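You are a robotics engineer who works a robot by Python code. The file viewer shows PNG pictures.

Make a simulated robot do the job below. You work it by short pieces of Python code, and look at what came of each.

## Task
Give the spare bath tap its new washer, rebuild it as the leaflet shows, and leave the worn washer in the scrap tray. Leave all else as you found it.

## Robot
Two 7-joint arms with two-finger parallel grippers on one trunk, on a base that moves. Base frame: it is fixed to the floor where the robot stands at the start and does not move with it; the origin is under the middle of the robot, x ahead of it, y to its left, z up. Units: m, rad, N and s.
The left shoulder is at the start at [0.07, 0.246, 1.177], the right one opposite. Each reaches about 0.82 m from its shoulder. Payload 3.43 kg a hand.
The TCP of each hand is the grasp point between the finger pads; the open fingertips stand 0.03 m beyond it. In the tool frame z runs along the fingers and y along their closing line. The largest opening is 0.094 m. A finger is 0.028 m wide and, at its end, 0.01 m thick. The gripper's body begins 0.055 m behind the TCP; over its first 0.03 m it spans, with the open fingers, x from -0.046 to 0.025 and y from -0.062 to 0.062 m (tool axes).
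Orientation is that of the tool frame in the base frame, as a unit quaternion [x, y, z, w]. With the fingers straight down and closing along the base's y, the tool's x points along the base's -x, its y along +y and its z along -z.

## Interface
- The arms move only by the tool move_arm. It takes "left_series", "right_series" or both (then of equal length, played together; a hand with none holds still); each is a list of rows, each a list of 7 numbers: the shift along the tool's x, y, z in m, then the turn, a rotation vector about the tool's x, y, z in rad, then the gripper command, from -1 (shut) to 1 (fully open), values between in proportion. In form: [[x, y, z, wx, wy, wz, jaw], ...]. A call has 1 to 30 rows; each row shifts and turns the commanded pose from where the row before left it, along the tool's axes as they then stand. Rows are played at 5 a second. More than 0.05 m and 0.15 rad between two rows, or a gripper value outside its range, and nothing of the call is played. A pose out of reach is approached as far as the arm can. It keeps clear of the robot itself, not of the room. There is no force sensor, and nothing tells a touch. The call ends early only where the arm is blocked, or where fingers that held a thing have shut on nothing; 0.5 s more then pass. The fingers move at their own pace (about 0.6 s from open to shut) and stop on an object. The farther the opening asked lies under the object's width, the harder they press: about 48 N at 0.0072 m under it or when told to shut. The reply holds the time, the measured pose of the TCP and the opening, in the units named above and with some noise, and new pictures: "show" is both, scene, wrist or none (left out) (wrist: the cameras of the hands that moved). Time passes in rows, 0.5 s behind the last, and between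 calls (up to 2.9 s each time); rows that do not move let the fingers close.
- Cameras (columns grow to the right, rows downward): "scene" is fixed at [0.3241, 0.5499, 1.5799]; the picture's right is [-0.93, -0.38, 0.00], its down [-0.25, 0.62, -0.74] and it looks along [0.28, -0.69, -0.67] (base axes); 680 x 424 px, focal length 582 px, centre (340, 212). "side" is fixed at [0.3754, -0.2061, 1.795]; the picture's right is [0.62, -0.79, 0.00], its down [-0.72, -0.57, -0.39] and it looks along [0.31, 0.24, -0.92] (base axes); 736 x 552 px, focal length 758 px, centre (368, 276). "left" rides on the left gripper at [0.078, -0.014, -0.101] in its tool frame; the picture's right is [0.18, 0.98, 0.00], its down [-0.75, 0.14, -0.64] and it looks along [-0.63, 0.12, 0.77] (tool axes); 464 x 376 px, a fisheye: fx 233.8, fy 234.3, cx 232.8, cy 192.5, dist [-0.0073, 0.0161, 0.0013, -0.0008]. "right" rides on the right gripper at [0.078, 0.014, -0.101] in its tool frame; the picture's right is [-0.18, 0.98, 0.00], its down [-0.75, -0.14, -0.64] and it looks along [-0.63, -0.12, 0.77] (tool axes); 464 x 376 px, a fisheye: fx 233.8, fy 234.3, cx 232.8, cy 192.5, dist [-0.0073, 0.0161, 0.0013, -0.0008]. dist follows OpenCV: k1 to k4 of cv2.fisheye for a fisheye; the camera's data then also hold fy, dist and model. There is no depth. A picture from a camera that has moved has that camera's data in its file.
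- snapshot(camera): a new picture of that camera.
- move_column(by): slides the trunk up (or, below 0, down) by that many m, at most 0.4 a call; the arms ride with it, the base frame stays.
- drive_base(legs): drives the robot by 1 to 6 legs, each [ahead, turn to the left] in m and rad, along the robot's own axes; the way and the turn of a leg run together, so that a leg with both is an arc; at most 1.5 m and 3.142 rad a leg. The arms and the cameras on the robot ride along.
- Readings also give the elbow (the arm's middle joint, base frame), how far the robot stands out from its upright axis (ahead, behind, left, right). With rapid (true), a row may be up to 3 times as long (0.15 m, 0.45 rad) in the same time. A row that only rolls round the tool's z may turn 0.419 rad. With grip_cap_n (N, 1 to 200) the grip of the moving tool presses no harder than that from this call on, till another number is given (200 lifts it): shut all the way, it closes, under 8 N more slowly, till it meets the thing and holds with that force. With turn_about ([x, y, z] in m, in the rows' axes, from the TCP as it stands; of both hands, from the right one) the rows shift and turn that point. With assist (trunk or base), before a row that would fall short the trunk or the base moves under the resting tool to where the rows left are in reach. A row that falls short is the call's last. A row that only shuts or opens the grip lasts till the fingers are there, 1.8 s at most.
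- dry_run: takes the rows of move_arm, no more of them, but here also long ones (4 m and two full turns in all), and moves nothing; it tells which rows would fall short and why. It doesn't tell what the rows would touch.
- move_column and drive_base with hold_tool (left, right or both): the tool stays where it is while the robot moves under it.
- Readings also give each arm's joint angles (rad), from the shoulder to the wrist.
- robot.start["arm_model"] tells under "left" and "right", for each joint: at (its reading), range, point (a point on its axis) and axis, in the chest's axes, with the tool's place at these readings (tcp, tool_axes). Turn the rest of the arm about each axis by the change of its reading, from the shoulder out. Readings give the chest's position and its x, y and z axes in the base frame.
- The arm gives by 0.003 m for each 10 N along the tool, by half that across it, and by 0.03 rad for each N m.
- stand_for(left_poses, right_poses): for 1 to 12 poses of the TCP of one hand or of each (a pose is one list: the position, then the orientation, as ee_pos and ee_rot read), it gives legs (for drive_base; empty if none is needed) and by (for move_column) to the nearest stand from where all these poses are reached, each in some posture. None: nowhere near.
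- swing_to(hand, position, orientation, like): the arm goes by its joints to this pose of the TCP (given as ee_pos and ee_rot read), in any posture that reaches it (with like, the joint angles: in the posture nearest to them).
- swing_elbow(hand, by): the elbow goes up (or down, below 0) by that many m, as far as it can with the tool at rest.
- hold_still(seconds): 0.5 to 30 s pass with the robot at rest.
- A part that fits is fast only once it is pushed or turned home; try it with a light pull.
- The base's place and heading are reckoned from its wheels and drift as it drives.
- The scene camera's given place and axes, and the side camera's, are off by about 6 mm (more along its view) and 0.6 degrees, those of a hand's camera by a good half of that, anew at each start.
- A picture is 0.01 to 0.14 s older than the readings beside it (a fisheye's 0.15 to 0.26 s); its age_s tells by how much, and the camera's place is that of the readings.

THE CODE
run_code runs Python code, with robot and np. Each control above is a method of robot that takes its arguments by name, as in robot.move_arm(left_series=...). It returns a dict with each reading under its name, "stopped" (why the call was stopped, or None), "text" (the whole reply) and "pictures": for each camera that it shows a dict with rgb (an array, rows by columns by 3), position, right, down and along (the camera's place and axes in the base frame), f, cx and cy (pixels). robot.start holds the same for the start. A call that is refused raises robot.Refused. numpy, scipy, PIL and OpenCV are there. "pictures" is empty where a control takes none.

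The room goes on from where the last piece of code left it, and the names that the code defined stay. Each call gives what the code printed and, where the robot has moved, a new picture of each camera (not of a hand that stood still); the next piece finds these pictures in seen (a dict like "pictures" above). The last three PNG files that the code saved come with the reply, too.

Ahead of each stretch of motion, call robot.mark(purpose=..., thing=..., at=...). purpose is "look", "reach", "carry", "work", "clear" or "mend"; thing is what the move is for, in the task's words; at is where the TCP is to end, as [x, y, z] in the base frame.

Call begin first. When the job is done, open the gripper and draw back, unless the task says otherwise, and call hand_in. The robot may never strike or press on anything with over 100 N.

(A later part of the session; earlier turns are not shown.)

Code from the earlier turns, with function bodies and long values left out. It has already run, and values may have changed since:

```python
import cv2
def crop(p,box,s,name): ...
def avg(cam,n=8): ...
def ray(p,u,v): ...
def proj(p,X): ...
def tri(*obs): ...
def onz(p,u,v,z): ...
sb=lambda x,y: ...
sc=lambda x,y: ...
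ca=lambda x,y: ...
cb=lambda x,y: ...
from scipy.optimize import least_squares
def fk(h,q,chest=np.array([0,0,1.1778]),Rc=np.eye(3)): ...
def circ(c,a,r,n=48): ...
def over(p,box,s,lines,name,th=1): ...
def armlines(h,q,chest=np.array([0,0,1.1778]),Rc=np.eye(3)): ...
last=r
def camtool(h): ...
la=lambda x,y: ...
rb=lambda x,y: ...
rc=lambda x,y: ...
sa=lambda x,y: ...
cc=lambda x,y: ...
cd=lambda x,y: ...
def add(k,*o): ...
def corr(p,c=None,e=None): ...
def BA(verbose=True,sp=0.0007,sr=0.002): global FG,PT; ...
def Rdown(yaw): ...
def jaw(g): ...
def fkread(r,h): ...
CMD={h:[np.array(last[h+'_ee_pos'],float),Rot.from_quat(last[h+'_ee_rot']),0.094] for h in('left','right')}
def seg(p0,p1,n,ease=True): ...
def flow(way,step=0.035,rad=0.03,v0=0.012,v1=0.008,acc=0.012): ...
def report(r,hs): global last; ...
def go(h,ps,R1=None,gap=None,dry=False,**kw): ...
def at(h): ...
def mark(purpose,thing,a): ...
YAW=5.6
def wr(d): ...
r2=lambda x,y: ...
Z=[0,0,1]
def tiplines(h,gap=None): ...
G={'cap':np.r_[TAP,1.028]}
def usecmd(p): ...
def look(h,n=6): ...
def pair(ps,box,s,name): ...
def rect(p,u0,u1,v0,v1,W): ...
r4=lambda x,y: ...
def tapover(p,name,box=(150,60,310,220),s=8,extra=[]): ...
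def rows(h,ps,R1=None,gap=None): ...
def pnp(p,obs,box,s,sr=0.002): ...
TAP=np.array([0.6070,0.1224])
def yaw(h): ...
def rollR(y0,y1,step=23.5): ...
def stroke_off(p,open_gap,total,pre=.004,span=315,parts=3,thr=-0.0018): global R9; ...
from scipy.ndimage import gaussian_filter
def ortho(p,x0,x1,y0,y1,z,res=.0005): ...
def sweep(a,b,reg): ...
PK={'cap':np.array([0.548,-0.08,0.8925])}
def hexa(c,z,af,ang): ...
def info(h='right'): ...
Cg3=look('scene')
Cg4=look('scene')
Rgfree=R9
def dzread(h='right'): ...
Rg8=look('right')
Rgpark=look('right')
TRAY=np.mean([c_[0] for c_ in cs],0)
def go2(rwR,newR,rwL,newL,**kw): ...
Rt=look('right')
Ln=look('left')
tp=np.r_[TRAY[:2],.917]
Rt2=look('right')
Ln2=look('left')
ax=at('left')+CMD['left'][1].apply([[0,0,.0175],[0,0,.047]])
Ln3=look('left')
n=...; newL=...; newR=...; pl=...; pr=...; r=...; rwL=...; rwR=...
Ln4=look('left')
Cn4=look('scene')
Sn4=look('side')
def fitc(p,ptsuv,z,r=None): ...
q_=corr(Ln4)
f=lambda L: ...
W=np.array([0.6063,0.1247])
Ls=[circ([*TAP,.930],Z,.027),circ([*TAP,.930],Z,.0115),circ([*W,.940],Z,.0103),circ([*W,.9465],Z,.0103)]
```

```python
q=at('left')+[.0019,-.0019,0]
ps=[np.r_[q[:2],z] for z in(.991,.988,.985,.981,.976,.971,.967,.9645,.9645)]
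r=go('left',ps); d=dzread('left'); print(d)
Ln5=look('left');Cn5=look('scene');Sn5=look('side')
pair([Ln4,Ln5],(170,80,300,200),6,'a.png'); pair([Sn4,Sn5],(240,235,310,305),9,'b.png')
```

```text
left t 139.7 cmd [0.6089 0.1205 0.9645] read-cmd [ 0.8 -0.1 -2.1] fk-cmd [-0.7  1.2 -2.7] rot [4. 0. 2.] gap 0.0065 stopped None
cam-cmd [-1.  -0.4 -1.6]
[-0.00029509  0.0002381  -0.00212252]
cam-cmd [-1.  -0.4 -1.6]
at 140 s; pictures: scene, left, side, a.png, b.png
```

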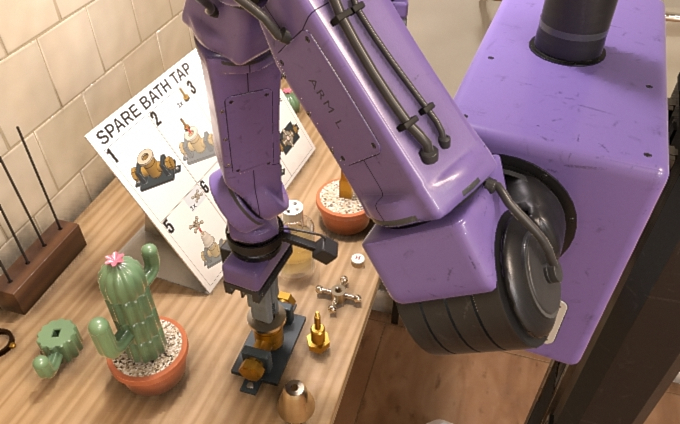

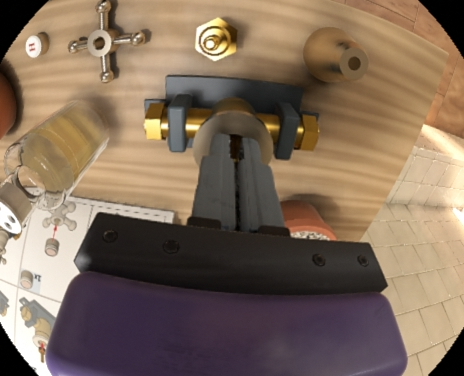

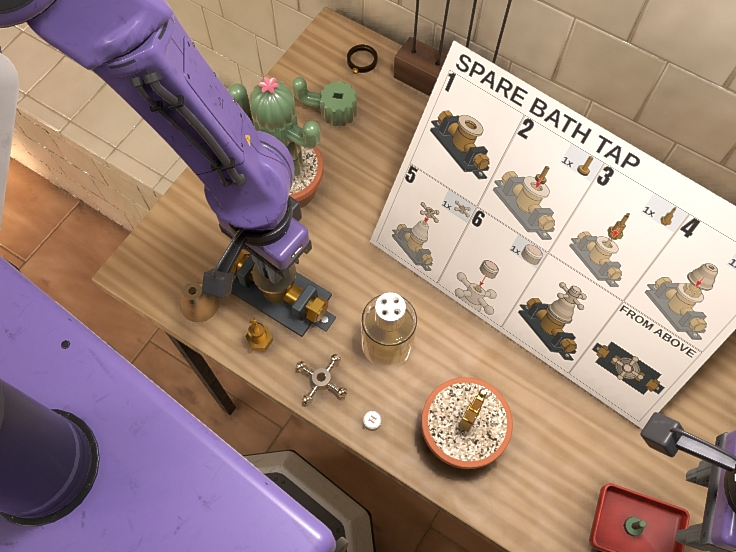

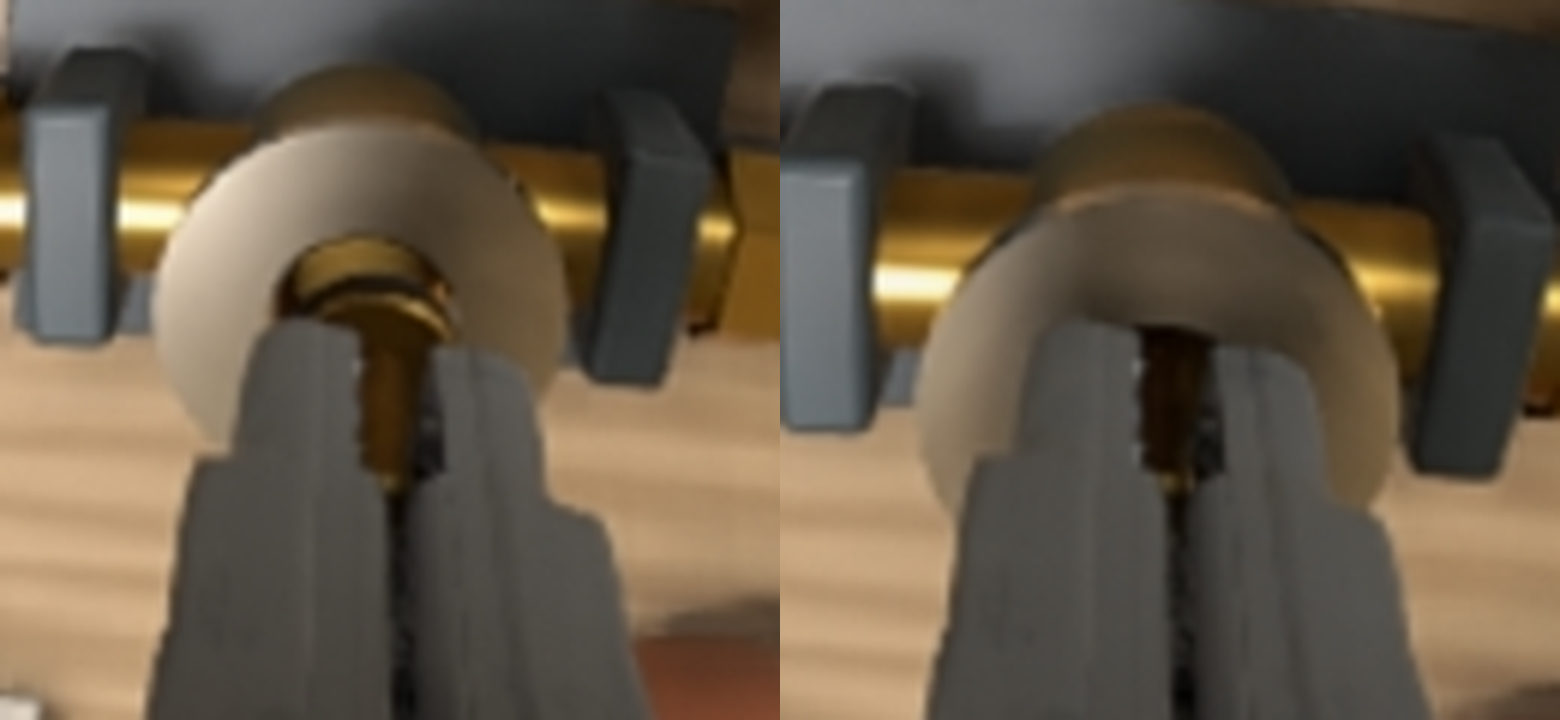

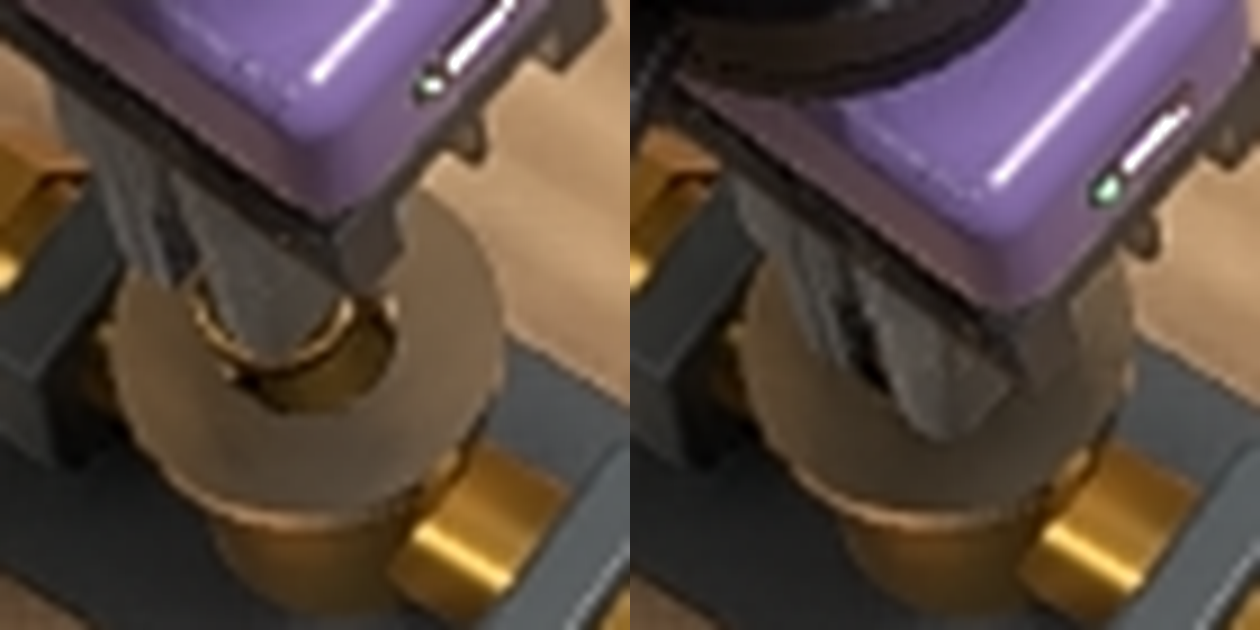

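```python
q=at('left'); mark('work','new washer',q-[0,0,.003])
r=go('left',[q-[0,0,.0015],q-[0,0,.003]]); d=dzread('left'); print(at('left')+d)
mark('clear','new washer',q)
r=go('left',[q-[0,0,.0005]]*2,gap=[0,.026])
Ln6=look('left');Sn6=look('side')
Ls=[circ([.608,.1213,.930],Z,.027),circ([.608,.1213,.930],Z,.0116),circ([.608,.1213,.946],Z,.004)]
over(corr(Ln6),(170,90,300,210),8,Ls,'a.png')
```

```text
left t 140.4 cmd [0.6089 0.1205 0.9615] read-cmd [-0.3 -0.1  1.3] fk-cmd [-0.7  0.5 -0.5] rot [4. 0. 2.] gap 0.0065 stopped None
cam-cmd [-0.6 -1.   1.3]
[0.60838232 0.12028721 0.96220785]
left t 141.0 cmd [0.6089 0.1205 0.964 ] read-cmd [ 0.4  1.  -0.7] fk-cmd [-2.8 -0.3 -0.3] rot [ 4. -2.  2.] gap 0.0255 stopped None
cam-cmd [-0.7 -1.3  0.6]
at 141 s; pictures: scene, left, side, a.png
```

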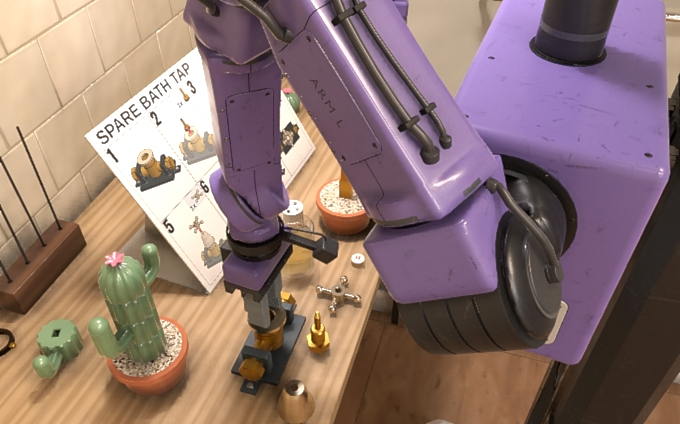

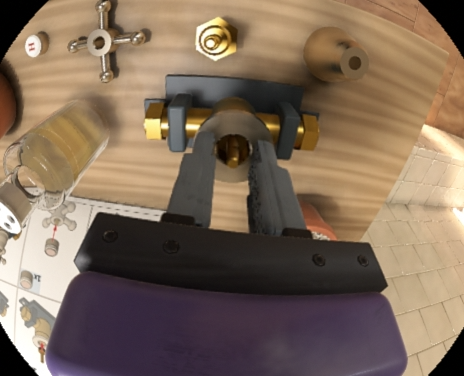

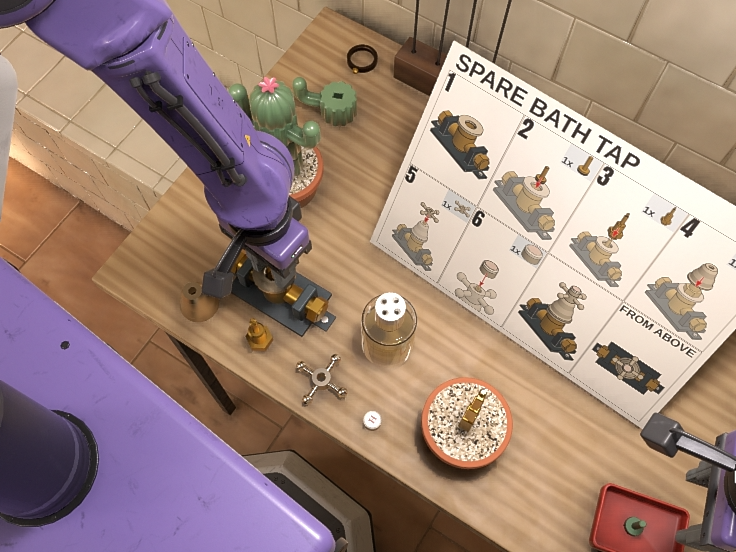

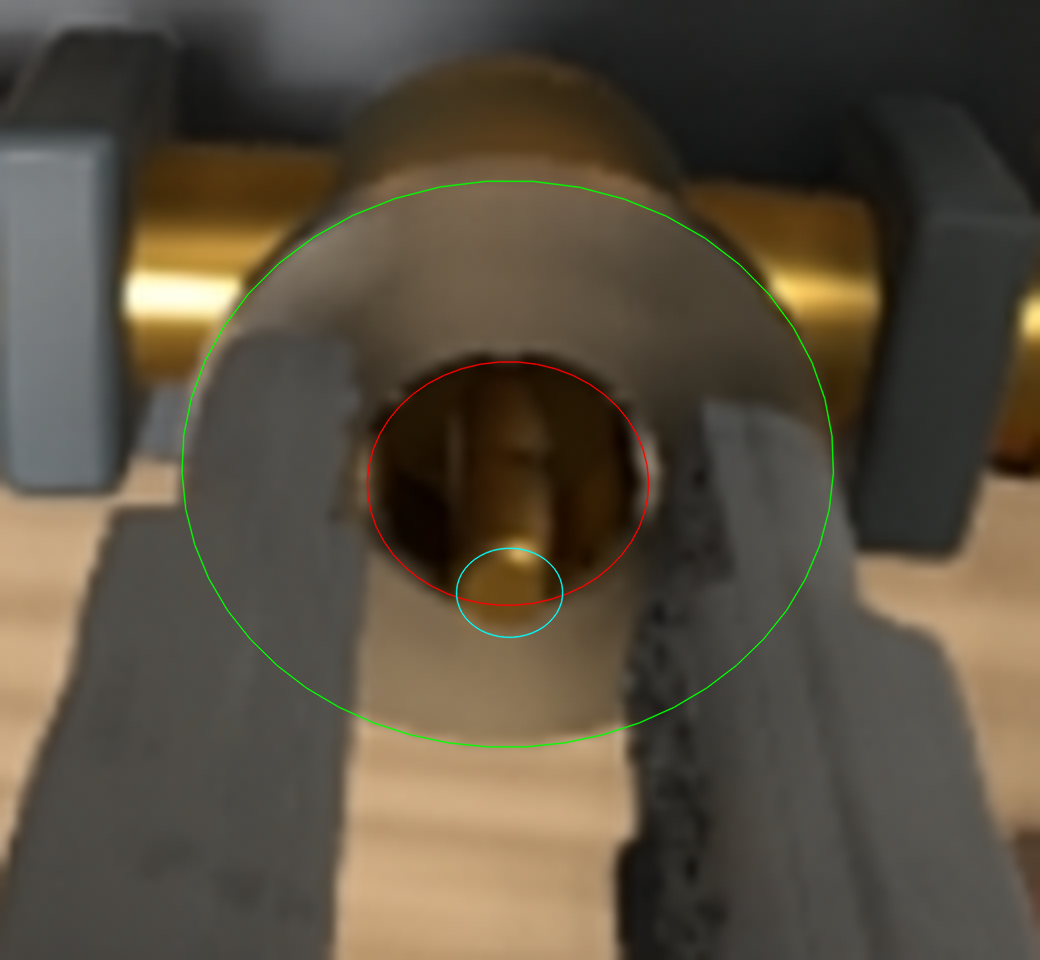

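```python
pl=flow([at('left'),np.r_[at('left')[:2],1.14],[.69,.335,1.185]],v0=.008,step=.042,rad=.05)
pr=flow([at('right'),[.62,-.17,1.115],np.r_[PK['head'][:2],1.06],np.r_[PK['head'][:2],1.0]],step=.04,rad=.05,v1=.01)
Rr=[Rdown(-71+(YAW+71)*np.clip((i+1)/(len(pr)-4),0,1)) for i in range(len(pr))]
k=3; pr=[at('right')]*k+pr; Rr=[Rdown(-71)]*k+Rr; n=len(pr); print(len(pl),n)
gl=list(np.interp(np.arange(n),[0,3,8,99],[.026,.026,.094,.094])); pl+=[pl[-1]]*(n-len(pl))
rwR,newR=rows('right',pr,Rr); rwL,newL=rows('left',pl,gap=gl)
d=robot.dry_run(right_series=rwR,left_series=rwL)['text']; print(d)
if 'every row' in d:
    mark('reach','headgear of the spare bath tap',PK['head'])
    r=go2(rwR,newR,rwL,newL); info('right')
```

```text
12 19
every row is in reach
right t 145.3 cmd [0.541 0.098 1.   ] read-cmd [ 0.2 -0.4  0. ] fk-cmd [-0.  -0.5 -0. ] rot [-2. -0.  0.] gap 0.0467 stopped None
left t 145.3 cmd [0.69  0.335 1.185] read-cmd [-0.7 -0.9 -2.1] fk-cmd [-0.7 -0.3 -2.9] rot [ 4.  2. -2.] gap 0.0937 stopped None
[0.6106, -0.1914, 1.3437] [1.951, -0.084, 1.197, 1.946, 1.461, 1.264, -1.693] ["left joints allow a turn about the tool's z of: [4.538, -1.92]", "right joints allow a turn about the tool's z of: [5.76, -1.222]"] [0.2693, 0.0008, 1.2474]
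at 145 s; pictures: scene, right, left, side
```

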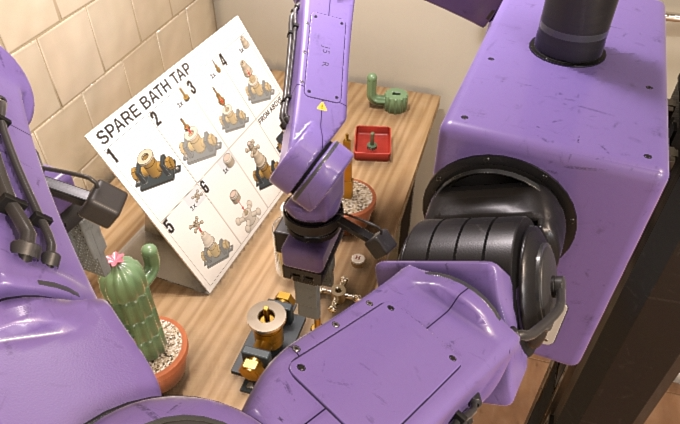

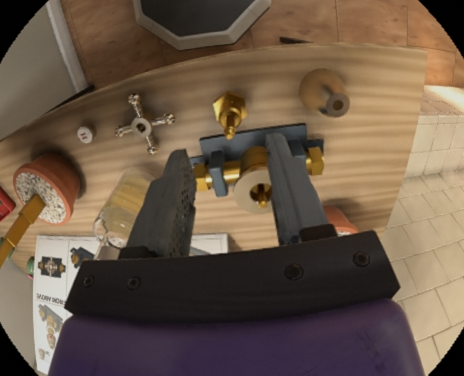

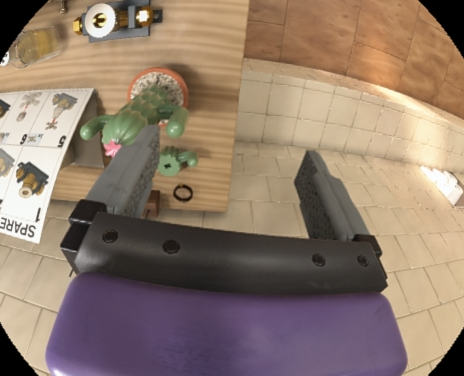

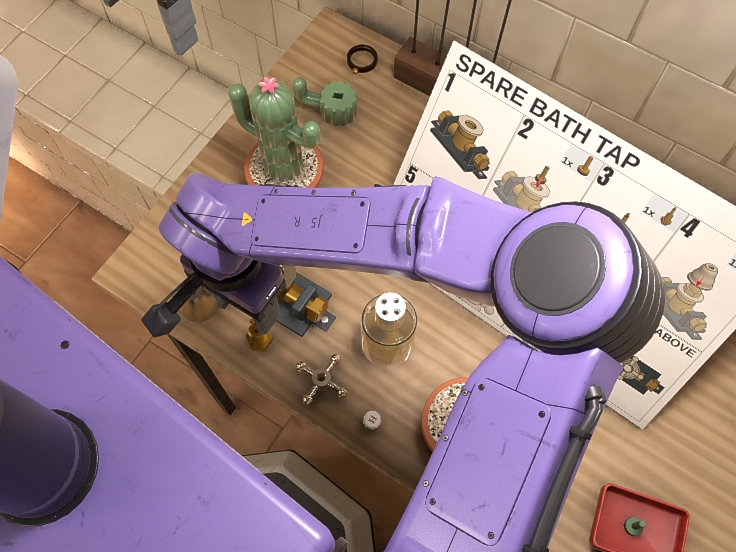

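```python
print(last['left_elbow'])
path=flow([at('right'),PK['head']],v0=.012,v1=.004,step=.03); path.append(path[-1])
r=go('right',path); info()
Rk=look('right'); pair([Rgpark,Rk],(160,90,300,265),6,'a.png')
def shift(a,b,box,pad=8):
    A=cv2.cvtColor(a['rgb'],cv2.COLOR_RGB2GRAY).astype(np.float32);B=cv2.cvtColor(b['rgb'],cv2.COLOR_RGB2GRAY).astype(np.float32)
    A,B=[np.log(q+10) for q in(A,B)]; A,B=[gaussian_filter(q,.7)-gaussian_filter(q,3) for q in(A,B)]
    x0,y0,x1,y1=box; T=cv2.resize(A[y0:y1,x0:x1],None,fx=5,fy=5,interpolation=cv2.INTER_CUBIC); I=cv2.resize(B[y0-pad:y1+pad,x0-pad:x1+pad],None,fx=5,fy=5,interpolation=cv2.INTER_CUBIC)
    m=cv2.matchTemplate(I,T,cv2.TM_CCOEFF_NORMED); _,v,_,l=cv2.minMaxLoc(m); return np.array(l)/5-pad,round(v,2)
print(shift(Rgpark,Rk,(200,132,256,245)))
```

```text
[0.4075, 0.5103, 1.3508]
right t 146.8 cmd [0.541  0.098  0.8997] read-cmd [0.  0.1 0.7] fk-cmd [-0.8 -0.1  0.9] rot [0. 0. 0.] gap 0.0467 stopped None
[0.6151, -0.1664, 1.2821] [1.763, -0.192, 1.007, 1.838, 1.312, 1.107, -1.574] ["right joints allow a turn about the tool's z of: [6.109, -1.396]"] [0.2693, 0.0007, 1.2474]
cam-cmd [-0.1 -0.1 -0. ]
(array([ 1. , -3.6]), 0.85)
at 147 s; pictures: scene, right, side, a.png
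```

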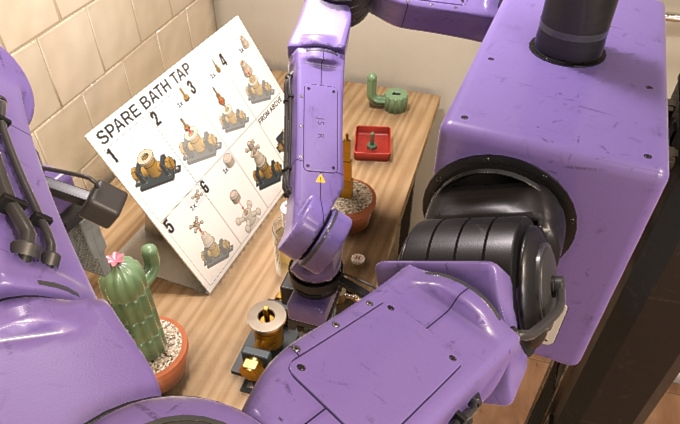

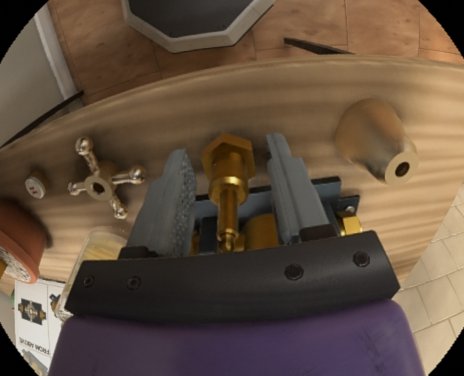

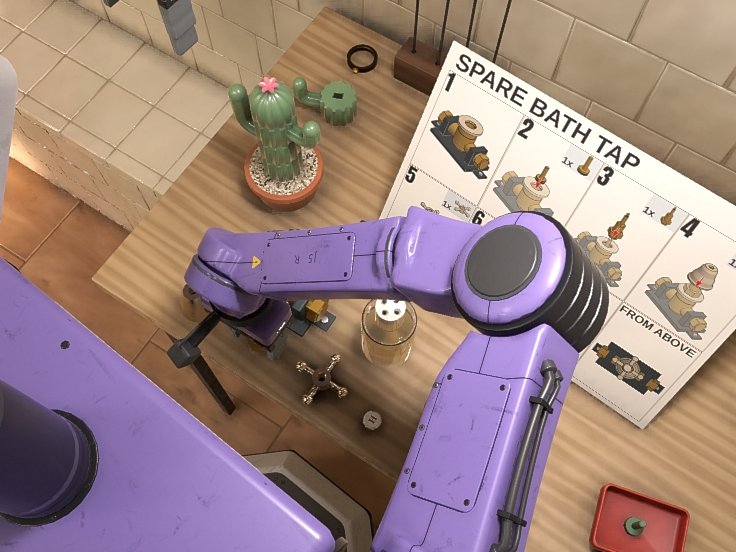

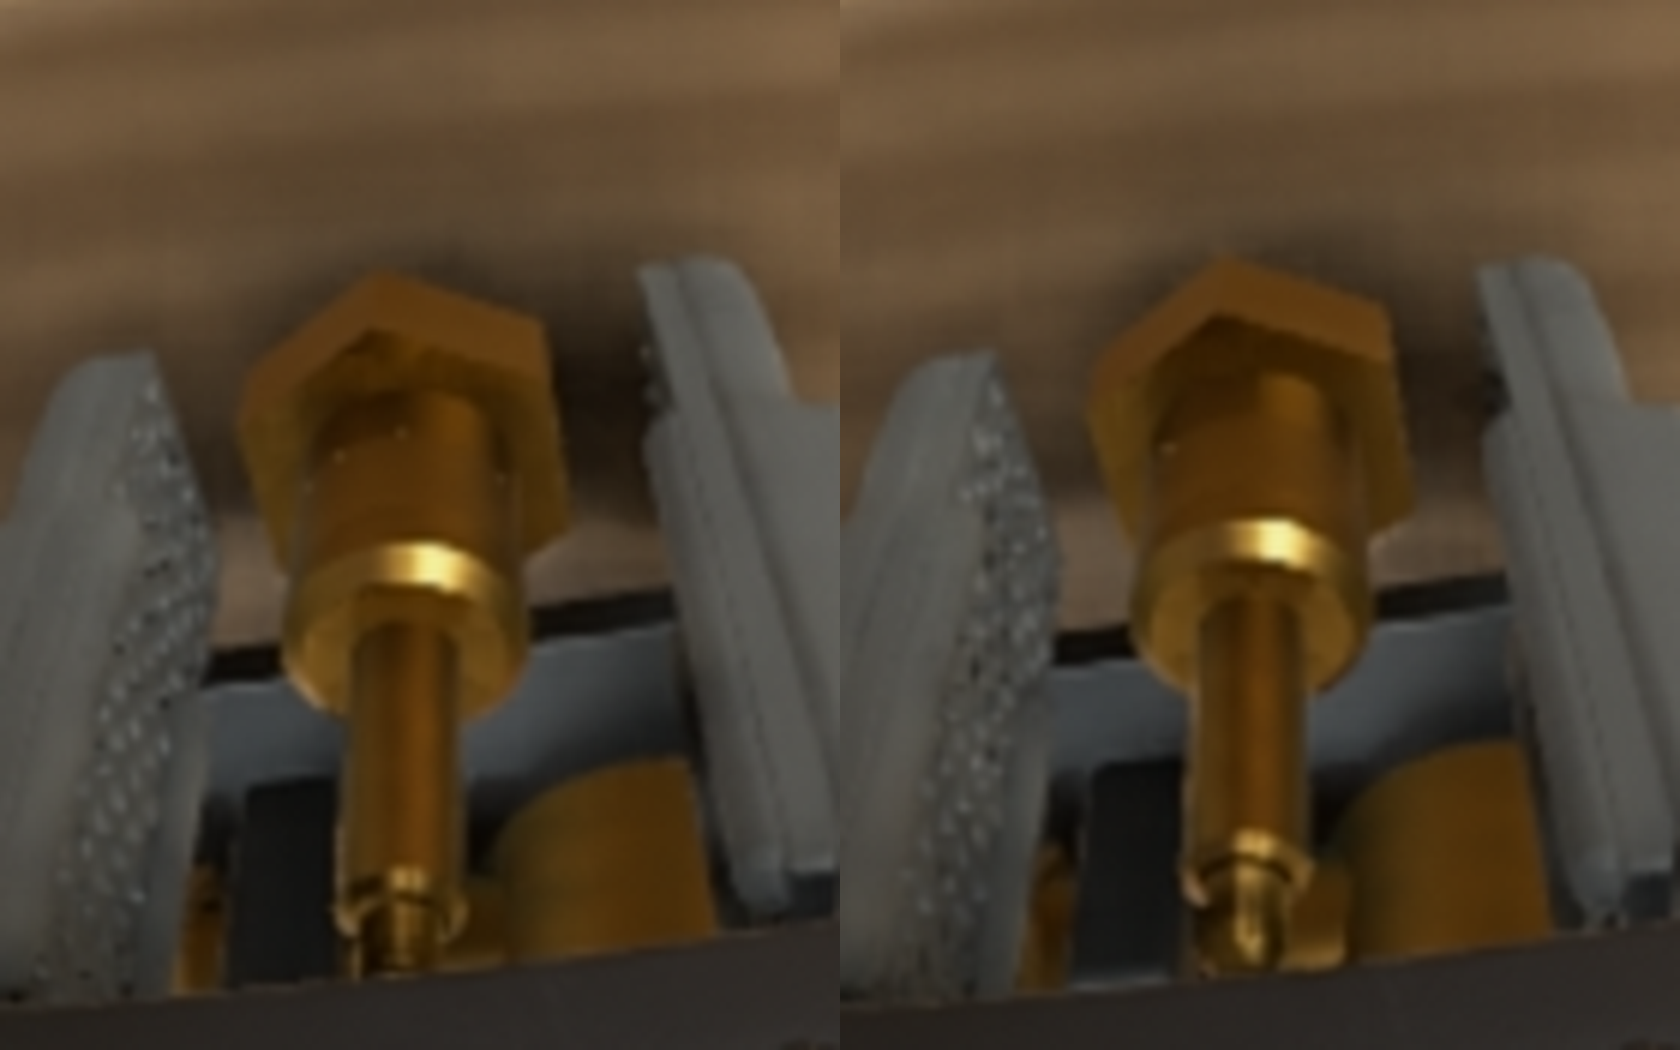

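```python
q=at('right')-[0,0,.0015]
r=go('right',[q,q],gap=[.047,0],grip_cap_n=40); Rk1=look('right'); print(shift(Rg8,Rk1,(205,132,250,245)))
TC=np.array([0.6066,0.1215]); hov=np.r_[TC,.989]
mark('carry','headgear of the spare bath tap',np.r_[TC,.966])
path=flow([q,np.r_[q[:2],1.005],np.r_[TC,1.005],hov],v0=.008,v1=.004,rad=.03); path.append(path[-1]); n=len(path)
Rs=[Rdown(YAW+45*np.clip(i/6,0,1)) for i in range(n)]
r=go('right',path,Rs); info()
Rk2=look('right');Ck2=look('scene');Sk2=look('side')
Ls=[circ([*TAP,.930],Z,.027),circ([*TAP,.930],Z,.0116)]
tapover(Rk2,'a.png',box=(130,30,330,180),s=7,extra=Ls); tapover(Rgfree,'b.png',box=(130,30,330,180),s=7,extra=Ls); pair([Rgfree,Rk2],(160,90,300,265),5,'c.png')
```

```text
right t 148.1 cmd [0.541  0.098  0.8982] read-cmd [ 0.1 -1.3  0.8] fk-cmd [ 0.4 -0.4  0.3] rot [0. 0. 0.] gap 0.0295 stopped None
cam-cmd [-0.2 -0.9 -1.1]
(array([0.2, 2.2]), 0.9)
right t 150.2 cmd [0.6066 0.1215 0.989 ] read-cmd [ 0.5  0.7 -1.5] fk-cmd [ 0.6  0.7 -0.7] rot [ 4. -5. -3.] gap 0.0295 stopped None
[0.6106, -0.1814, 1.3297] [1.901, -0.134, 1.141, 1.695, 1.518, 1.269, -2.691] ["right joints allow a turn about the tool's z of: [5.76, -0.175]"] [0.2694, 0.0008, 1.2474]
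cam-cmd [ 0.7  1.9 -2.6]
at 150 s; pictures: scene, right, side, a.png, b.png, c.png
```

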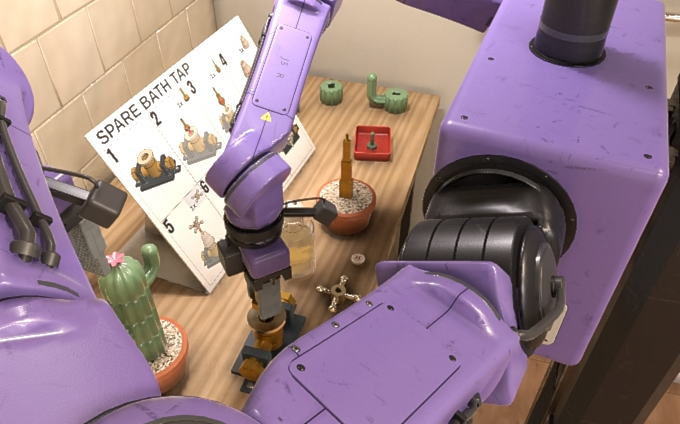

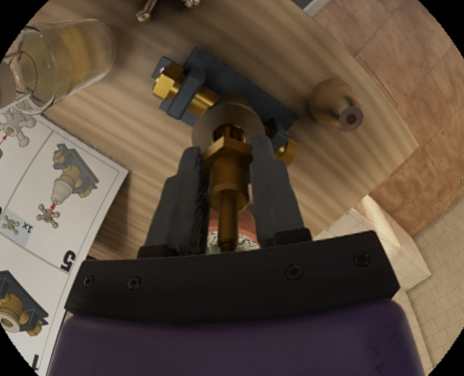

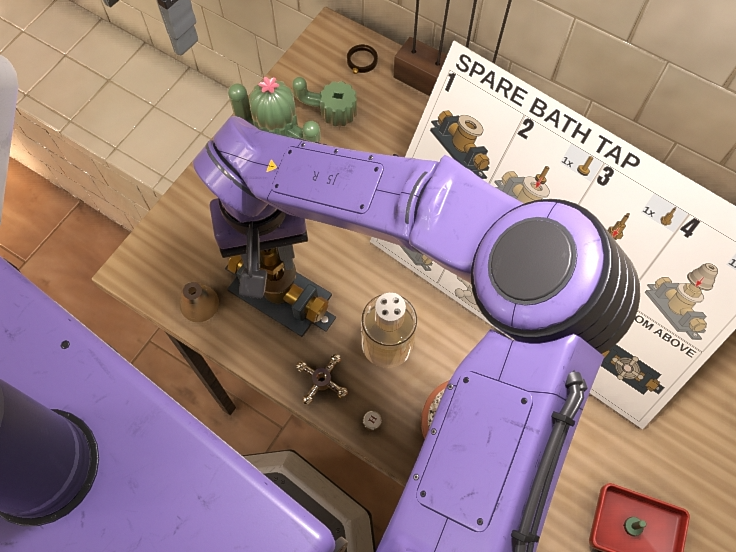

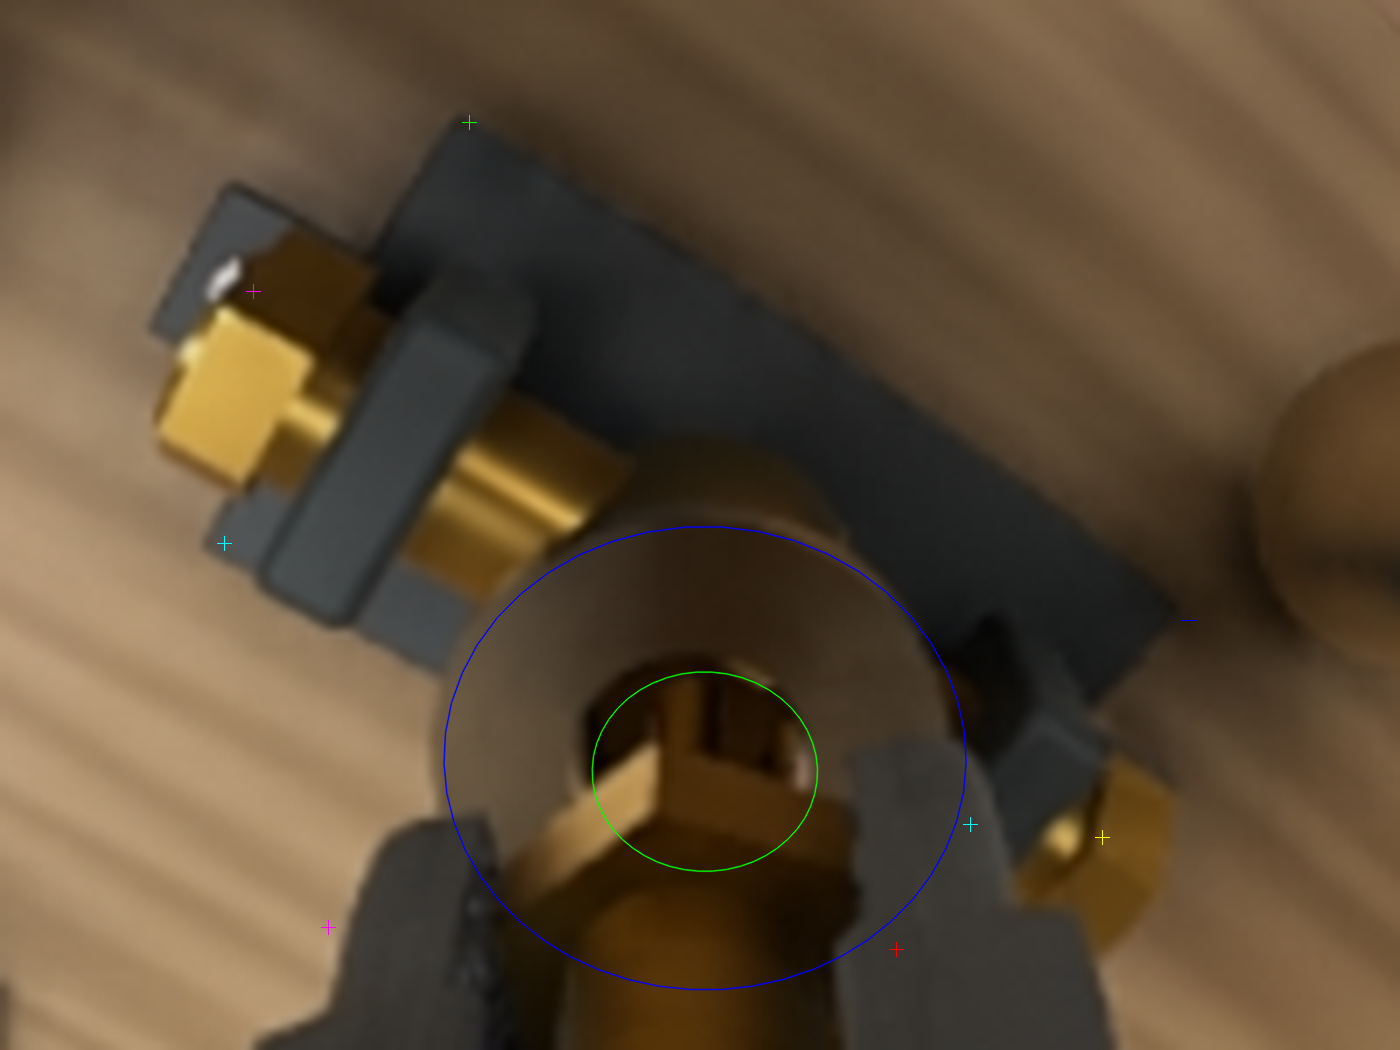

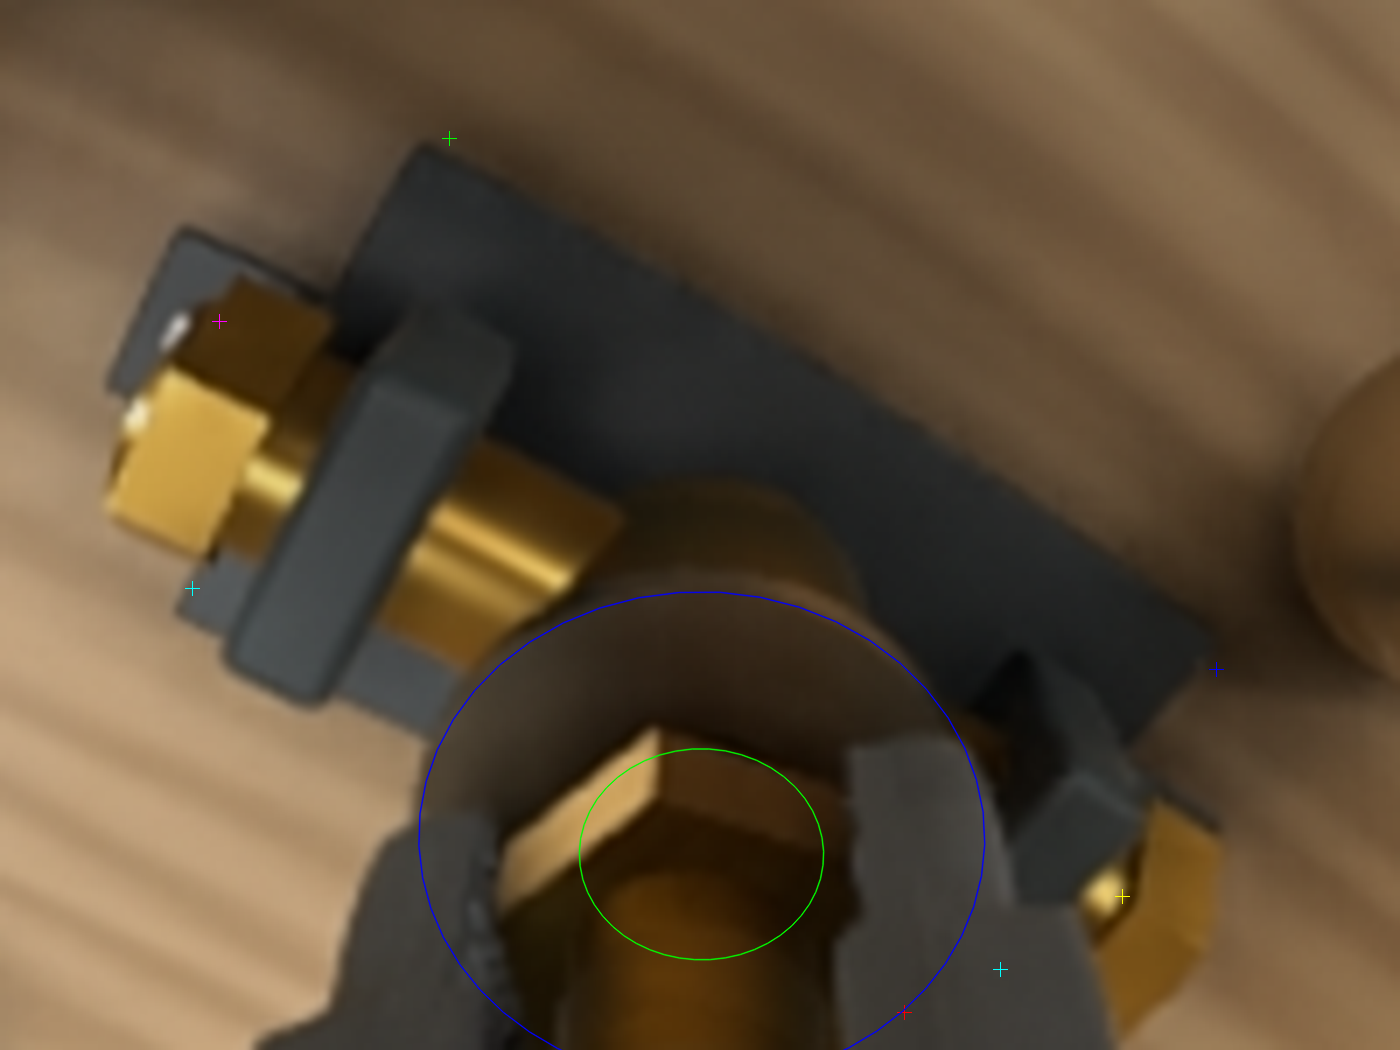

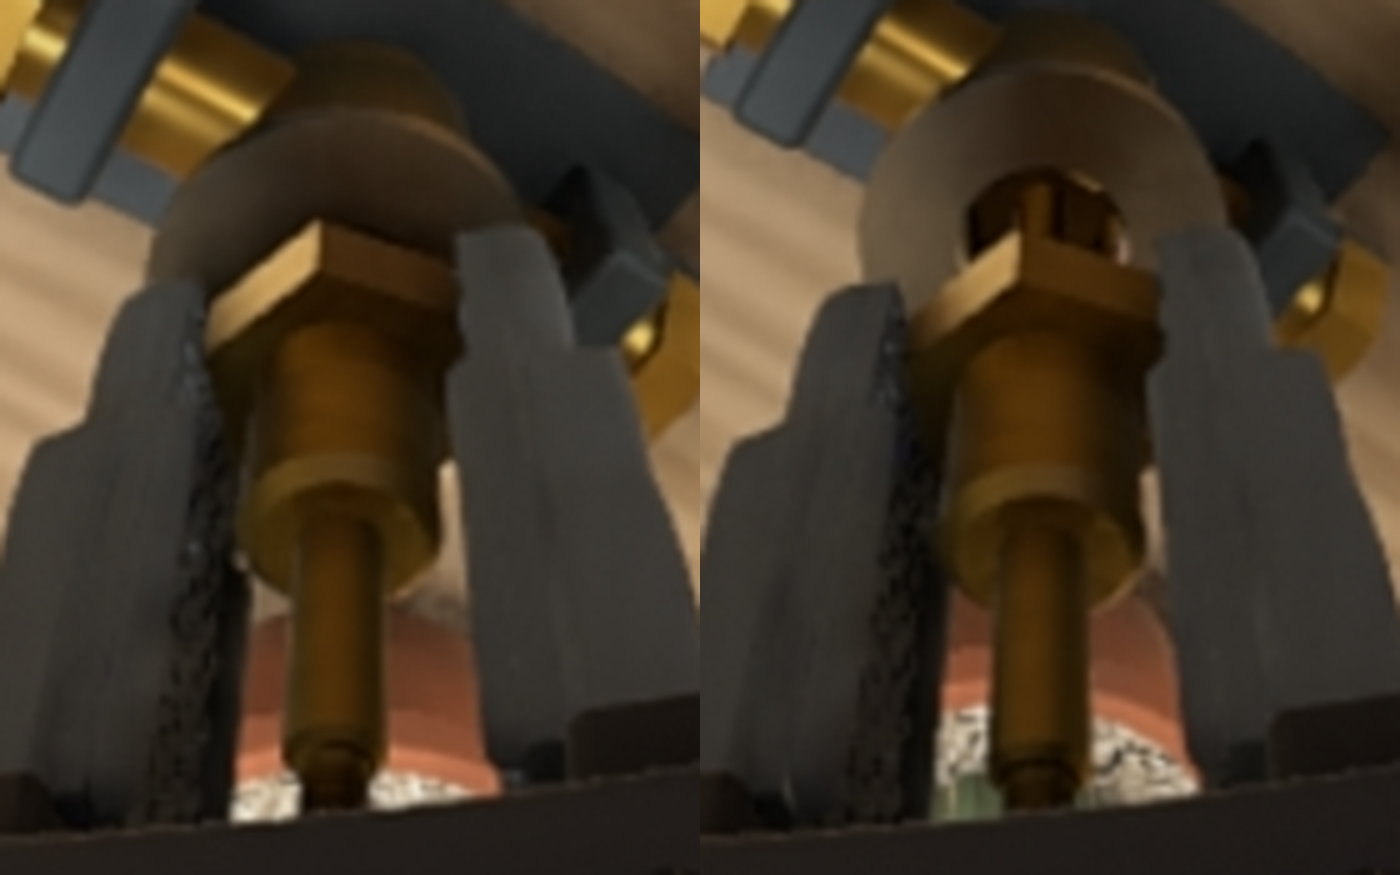

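```python
c0=Rgfree['cmd'][0]; c1=at('right'); q_=corr(Ck2)
for box,off in(((250,240,285,280),[-.03,.03,.075]),((256,282,284,300),[-.02,.017,.03])):
    print(shift(Cg4,Ck2,box,pad=14),'pred',proj(q_,c1+off)-proj(q_,c0+off))
print('px per mm',[(proj(q_,c1+[0,0,.06]+np.eye(3)[i]*.001)-proj(q_,c1+[0,0,.06])).round(2) for i in range(3)])
def oshift(a,b,reg,z,pad=.004):
    x0,x1,y0,y1=reg; res=.0002
    A=ortho(a,x0,x1,y0,y1,z,res);B=ortho(b,x0-pad,x1+pad,y0-pad,y1+pad,z,res)
    A,B=[np.log(q.astype(np.float32).mean(2)+10) for q in(A,B)]; A,B=[gaussian_filter(q,2)-gaussian_filter(q,10) for q in(A,B)]
    m=cv2.matchTemplate(B,A,cv2.TM_CCOEFF_NORMED); _,v,_,l=cv2.minMaxLoc(m); return ((np.array(l[::-1])*res-pad)*1000).round(1),round(v,2)
print('bracket',oshift(Rgfree,Rk2,(.585,.635,.066,.092),.909),'plate',oshift(Rgfree,Rk2,(.57,.60,.05,.07),.866))
```

```text
(array([-0.8, -9. ]), 0.88) pred [-1.74045087 -9.05332255]
(array([-1.2, -7.8]), 0.95) pred [-1.63244528 -8.32331772]
px per mm [array([-0.71, -0.22]), array([-0.38,  0.54]), array([-0.07, -0.56])]
bracket (array([-0.8, -0.6]), 0.84) plate (array([-1.6,  0.4]), 0.83)
at 150 s; pictures: none, as the robot has not moved
```

```python
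TC=TC+[-.0010,-.0013]
r=go('right',[np.r_[TC,z] for z in(.988,.986,.983,.980)]); d=dzread(); print(d)
if d[2]<0.0008:
    r=go('right',[np.r_[TC,z] for z in(.976,.972,.969,.966,.9635)]); d=dzread(); print(d,at('right')+d)
Rk3=look('right');Ck3=look('scene')
pair([Rgfree,Rk3],(160,90,300,265),6,'a.png'); pair([Cg3,Ck3,Cg4],(230,275,295,345),9,'b.png')
```

```text
right t 151.4 cmd [0.6056 0.1202 0.98  ] read-cmd [ 1.9 -1.2 -0.5] fk-cmd [ 1.2 -0.2 -0.9] rot [ 4. -5. -3.] gap 0.0295 stopped None
cam-cmd [-0.1  1.6 -2.5]
[ 0.00101497  0.00005274 -0.00131123]
right t 152.8 cmd [0.6056 0.1202 0.9635] read-cmd [ 1.1 -0.5  2.4] fk-cmd [1.3 0.6 1.5] rot [ 6. -4. -3.] gap 0.0295 stopped None
cam-cmd [0.6 1.1 0.5]
[0.00102081 0.00040209 0.00146348] [0.60662081 0.12060209 0.96496348]
cam-cmd [0.6 1.1 0.5]
at 153 s; pictures: scene, right, side, a.png, b.png
```

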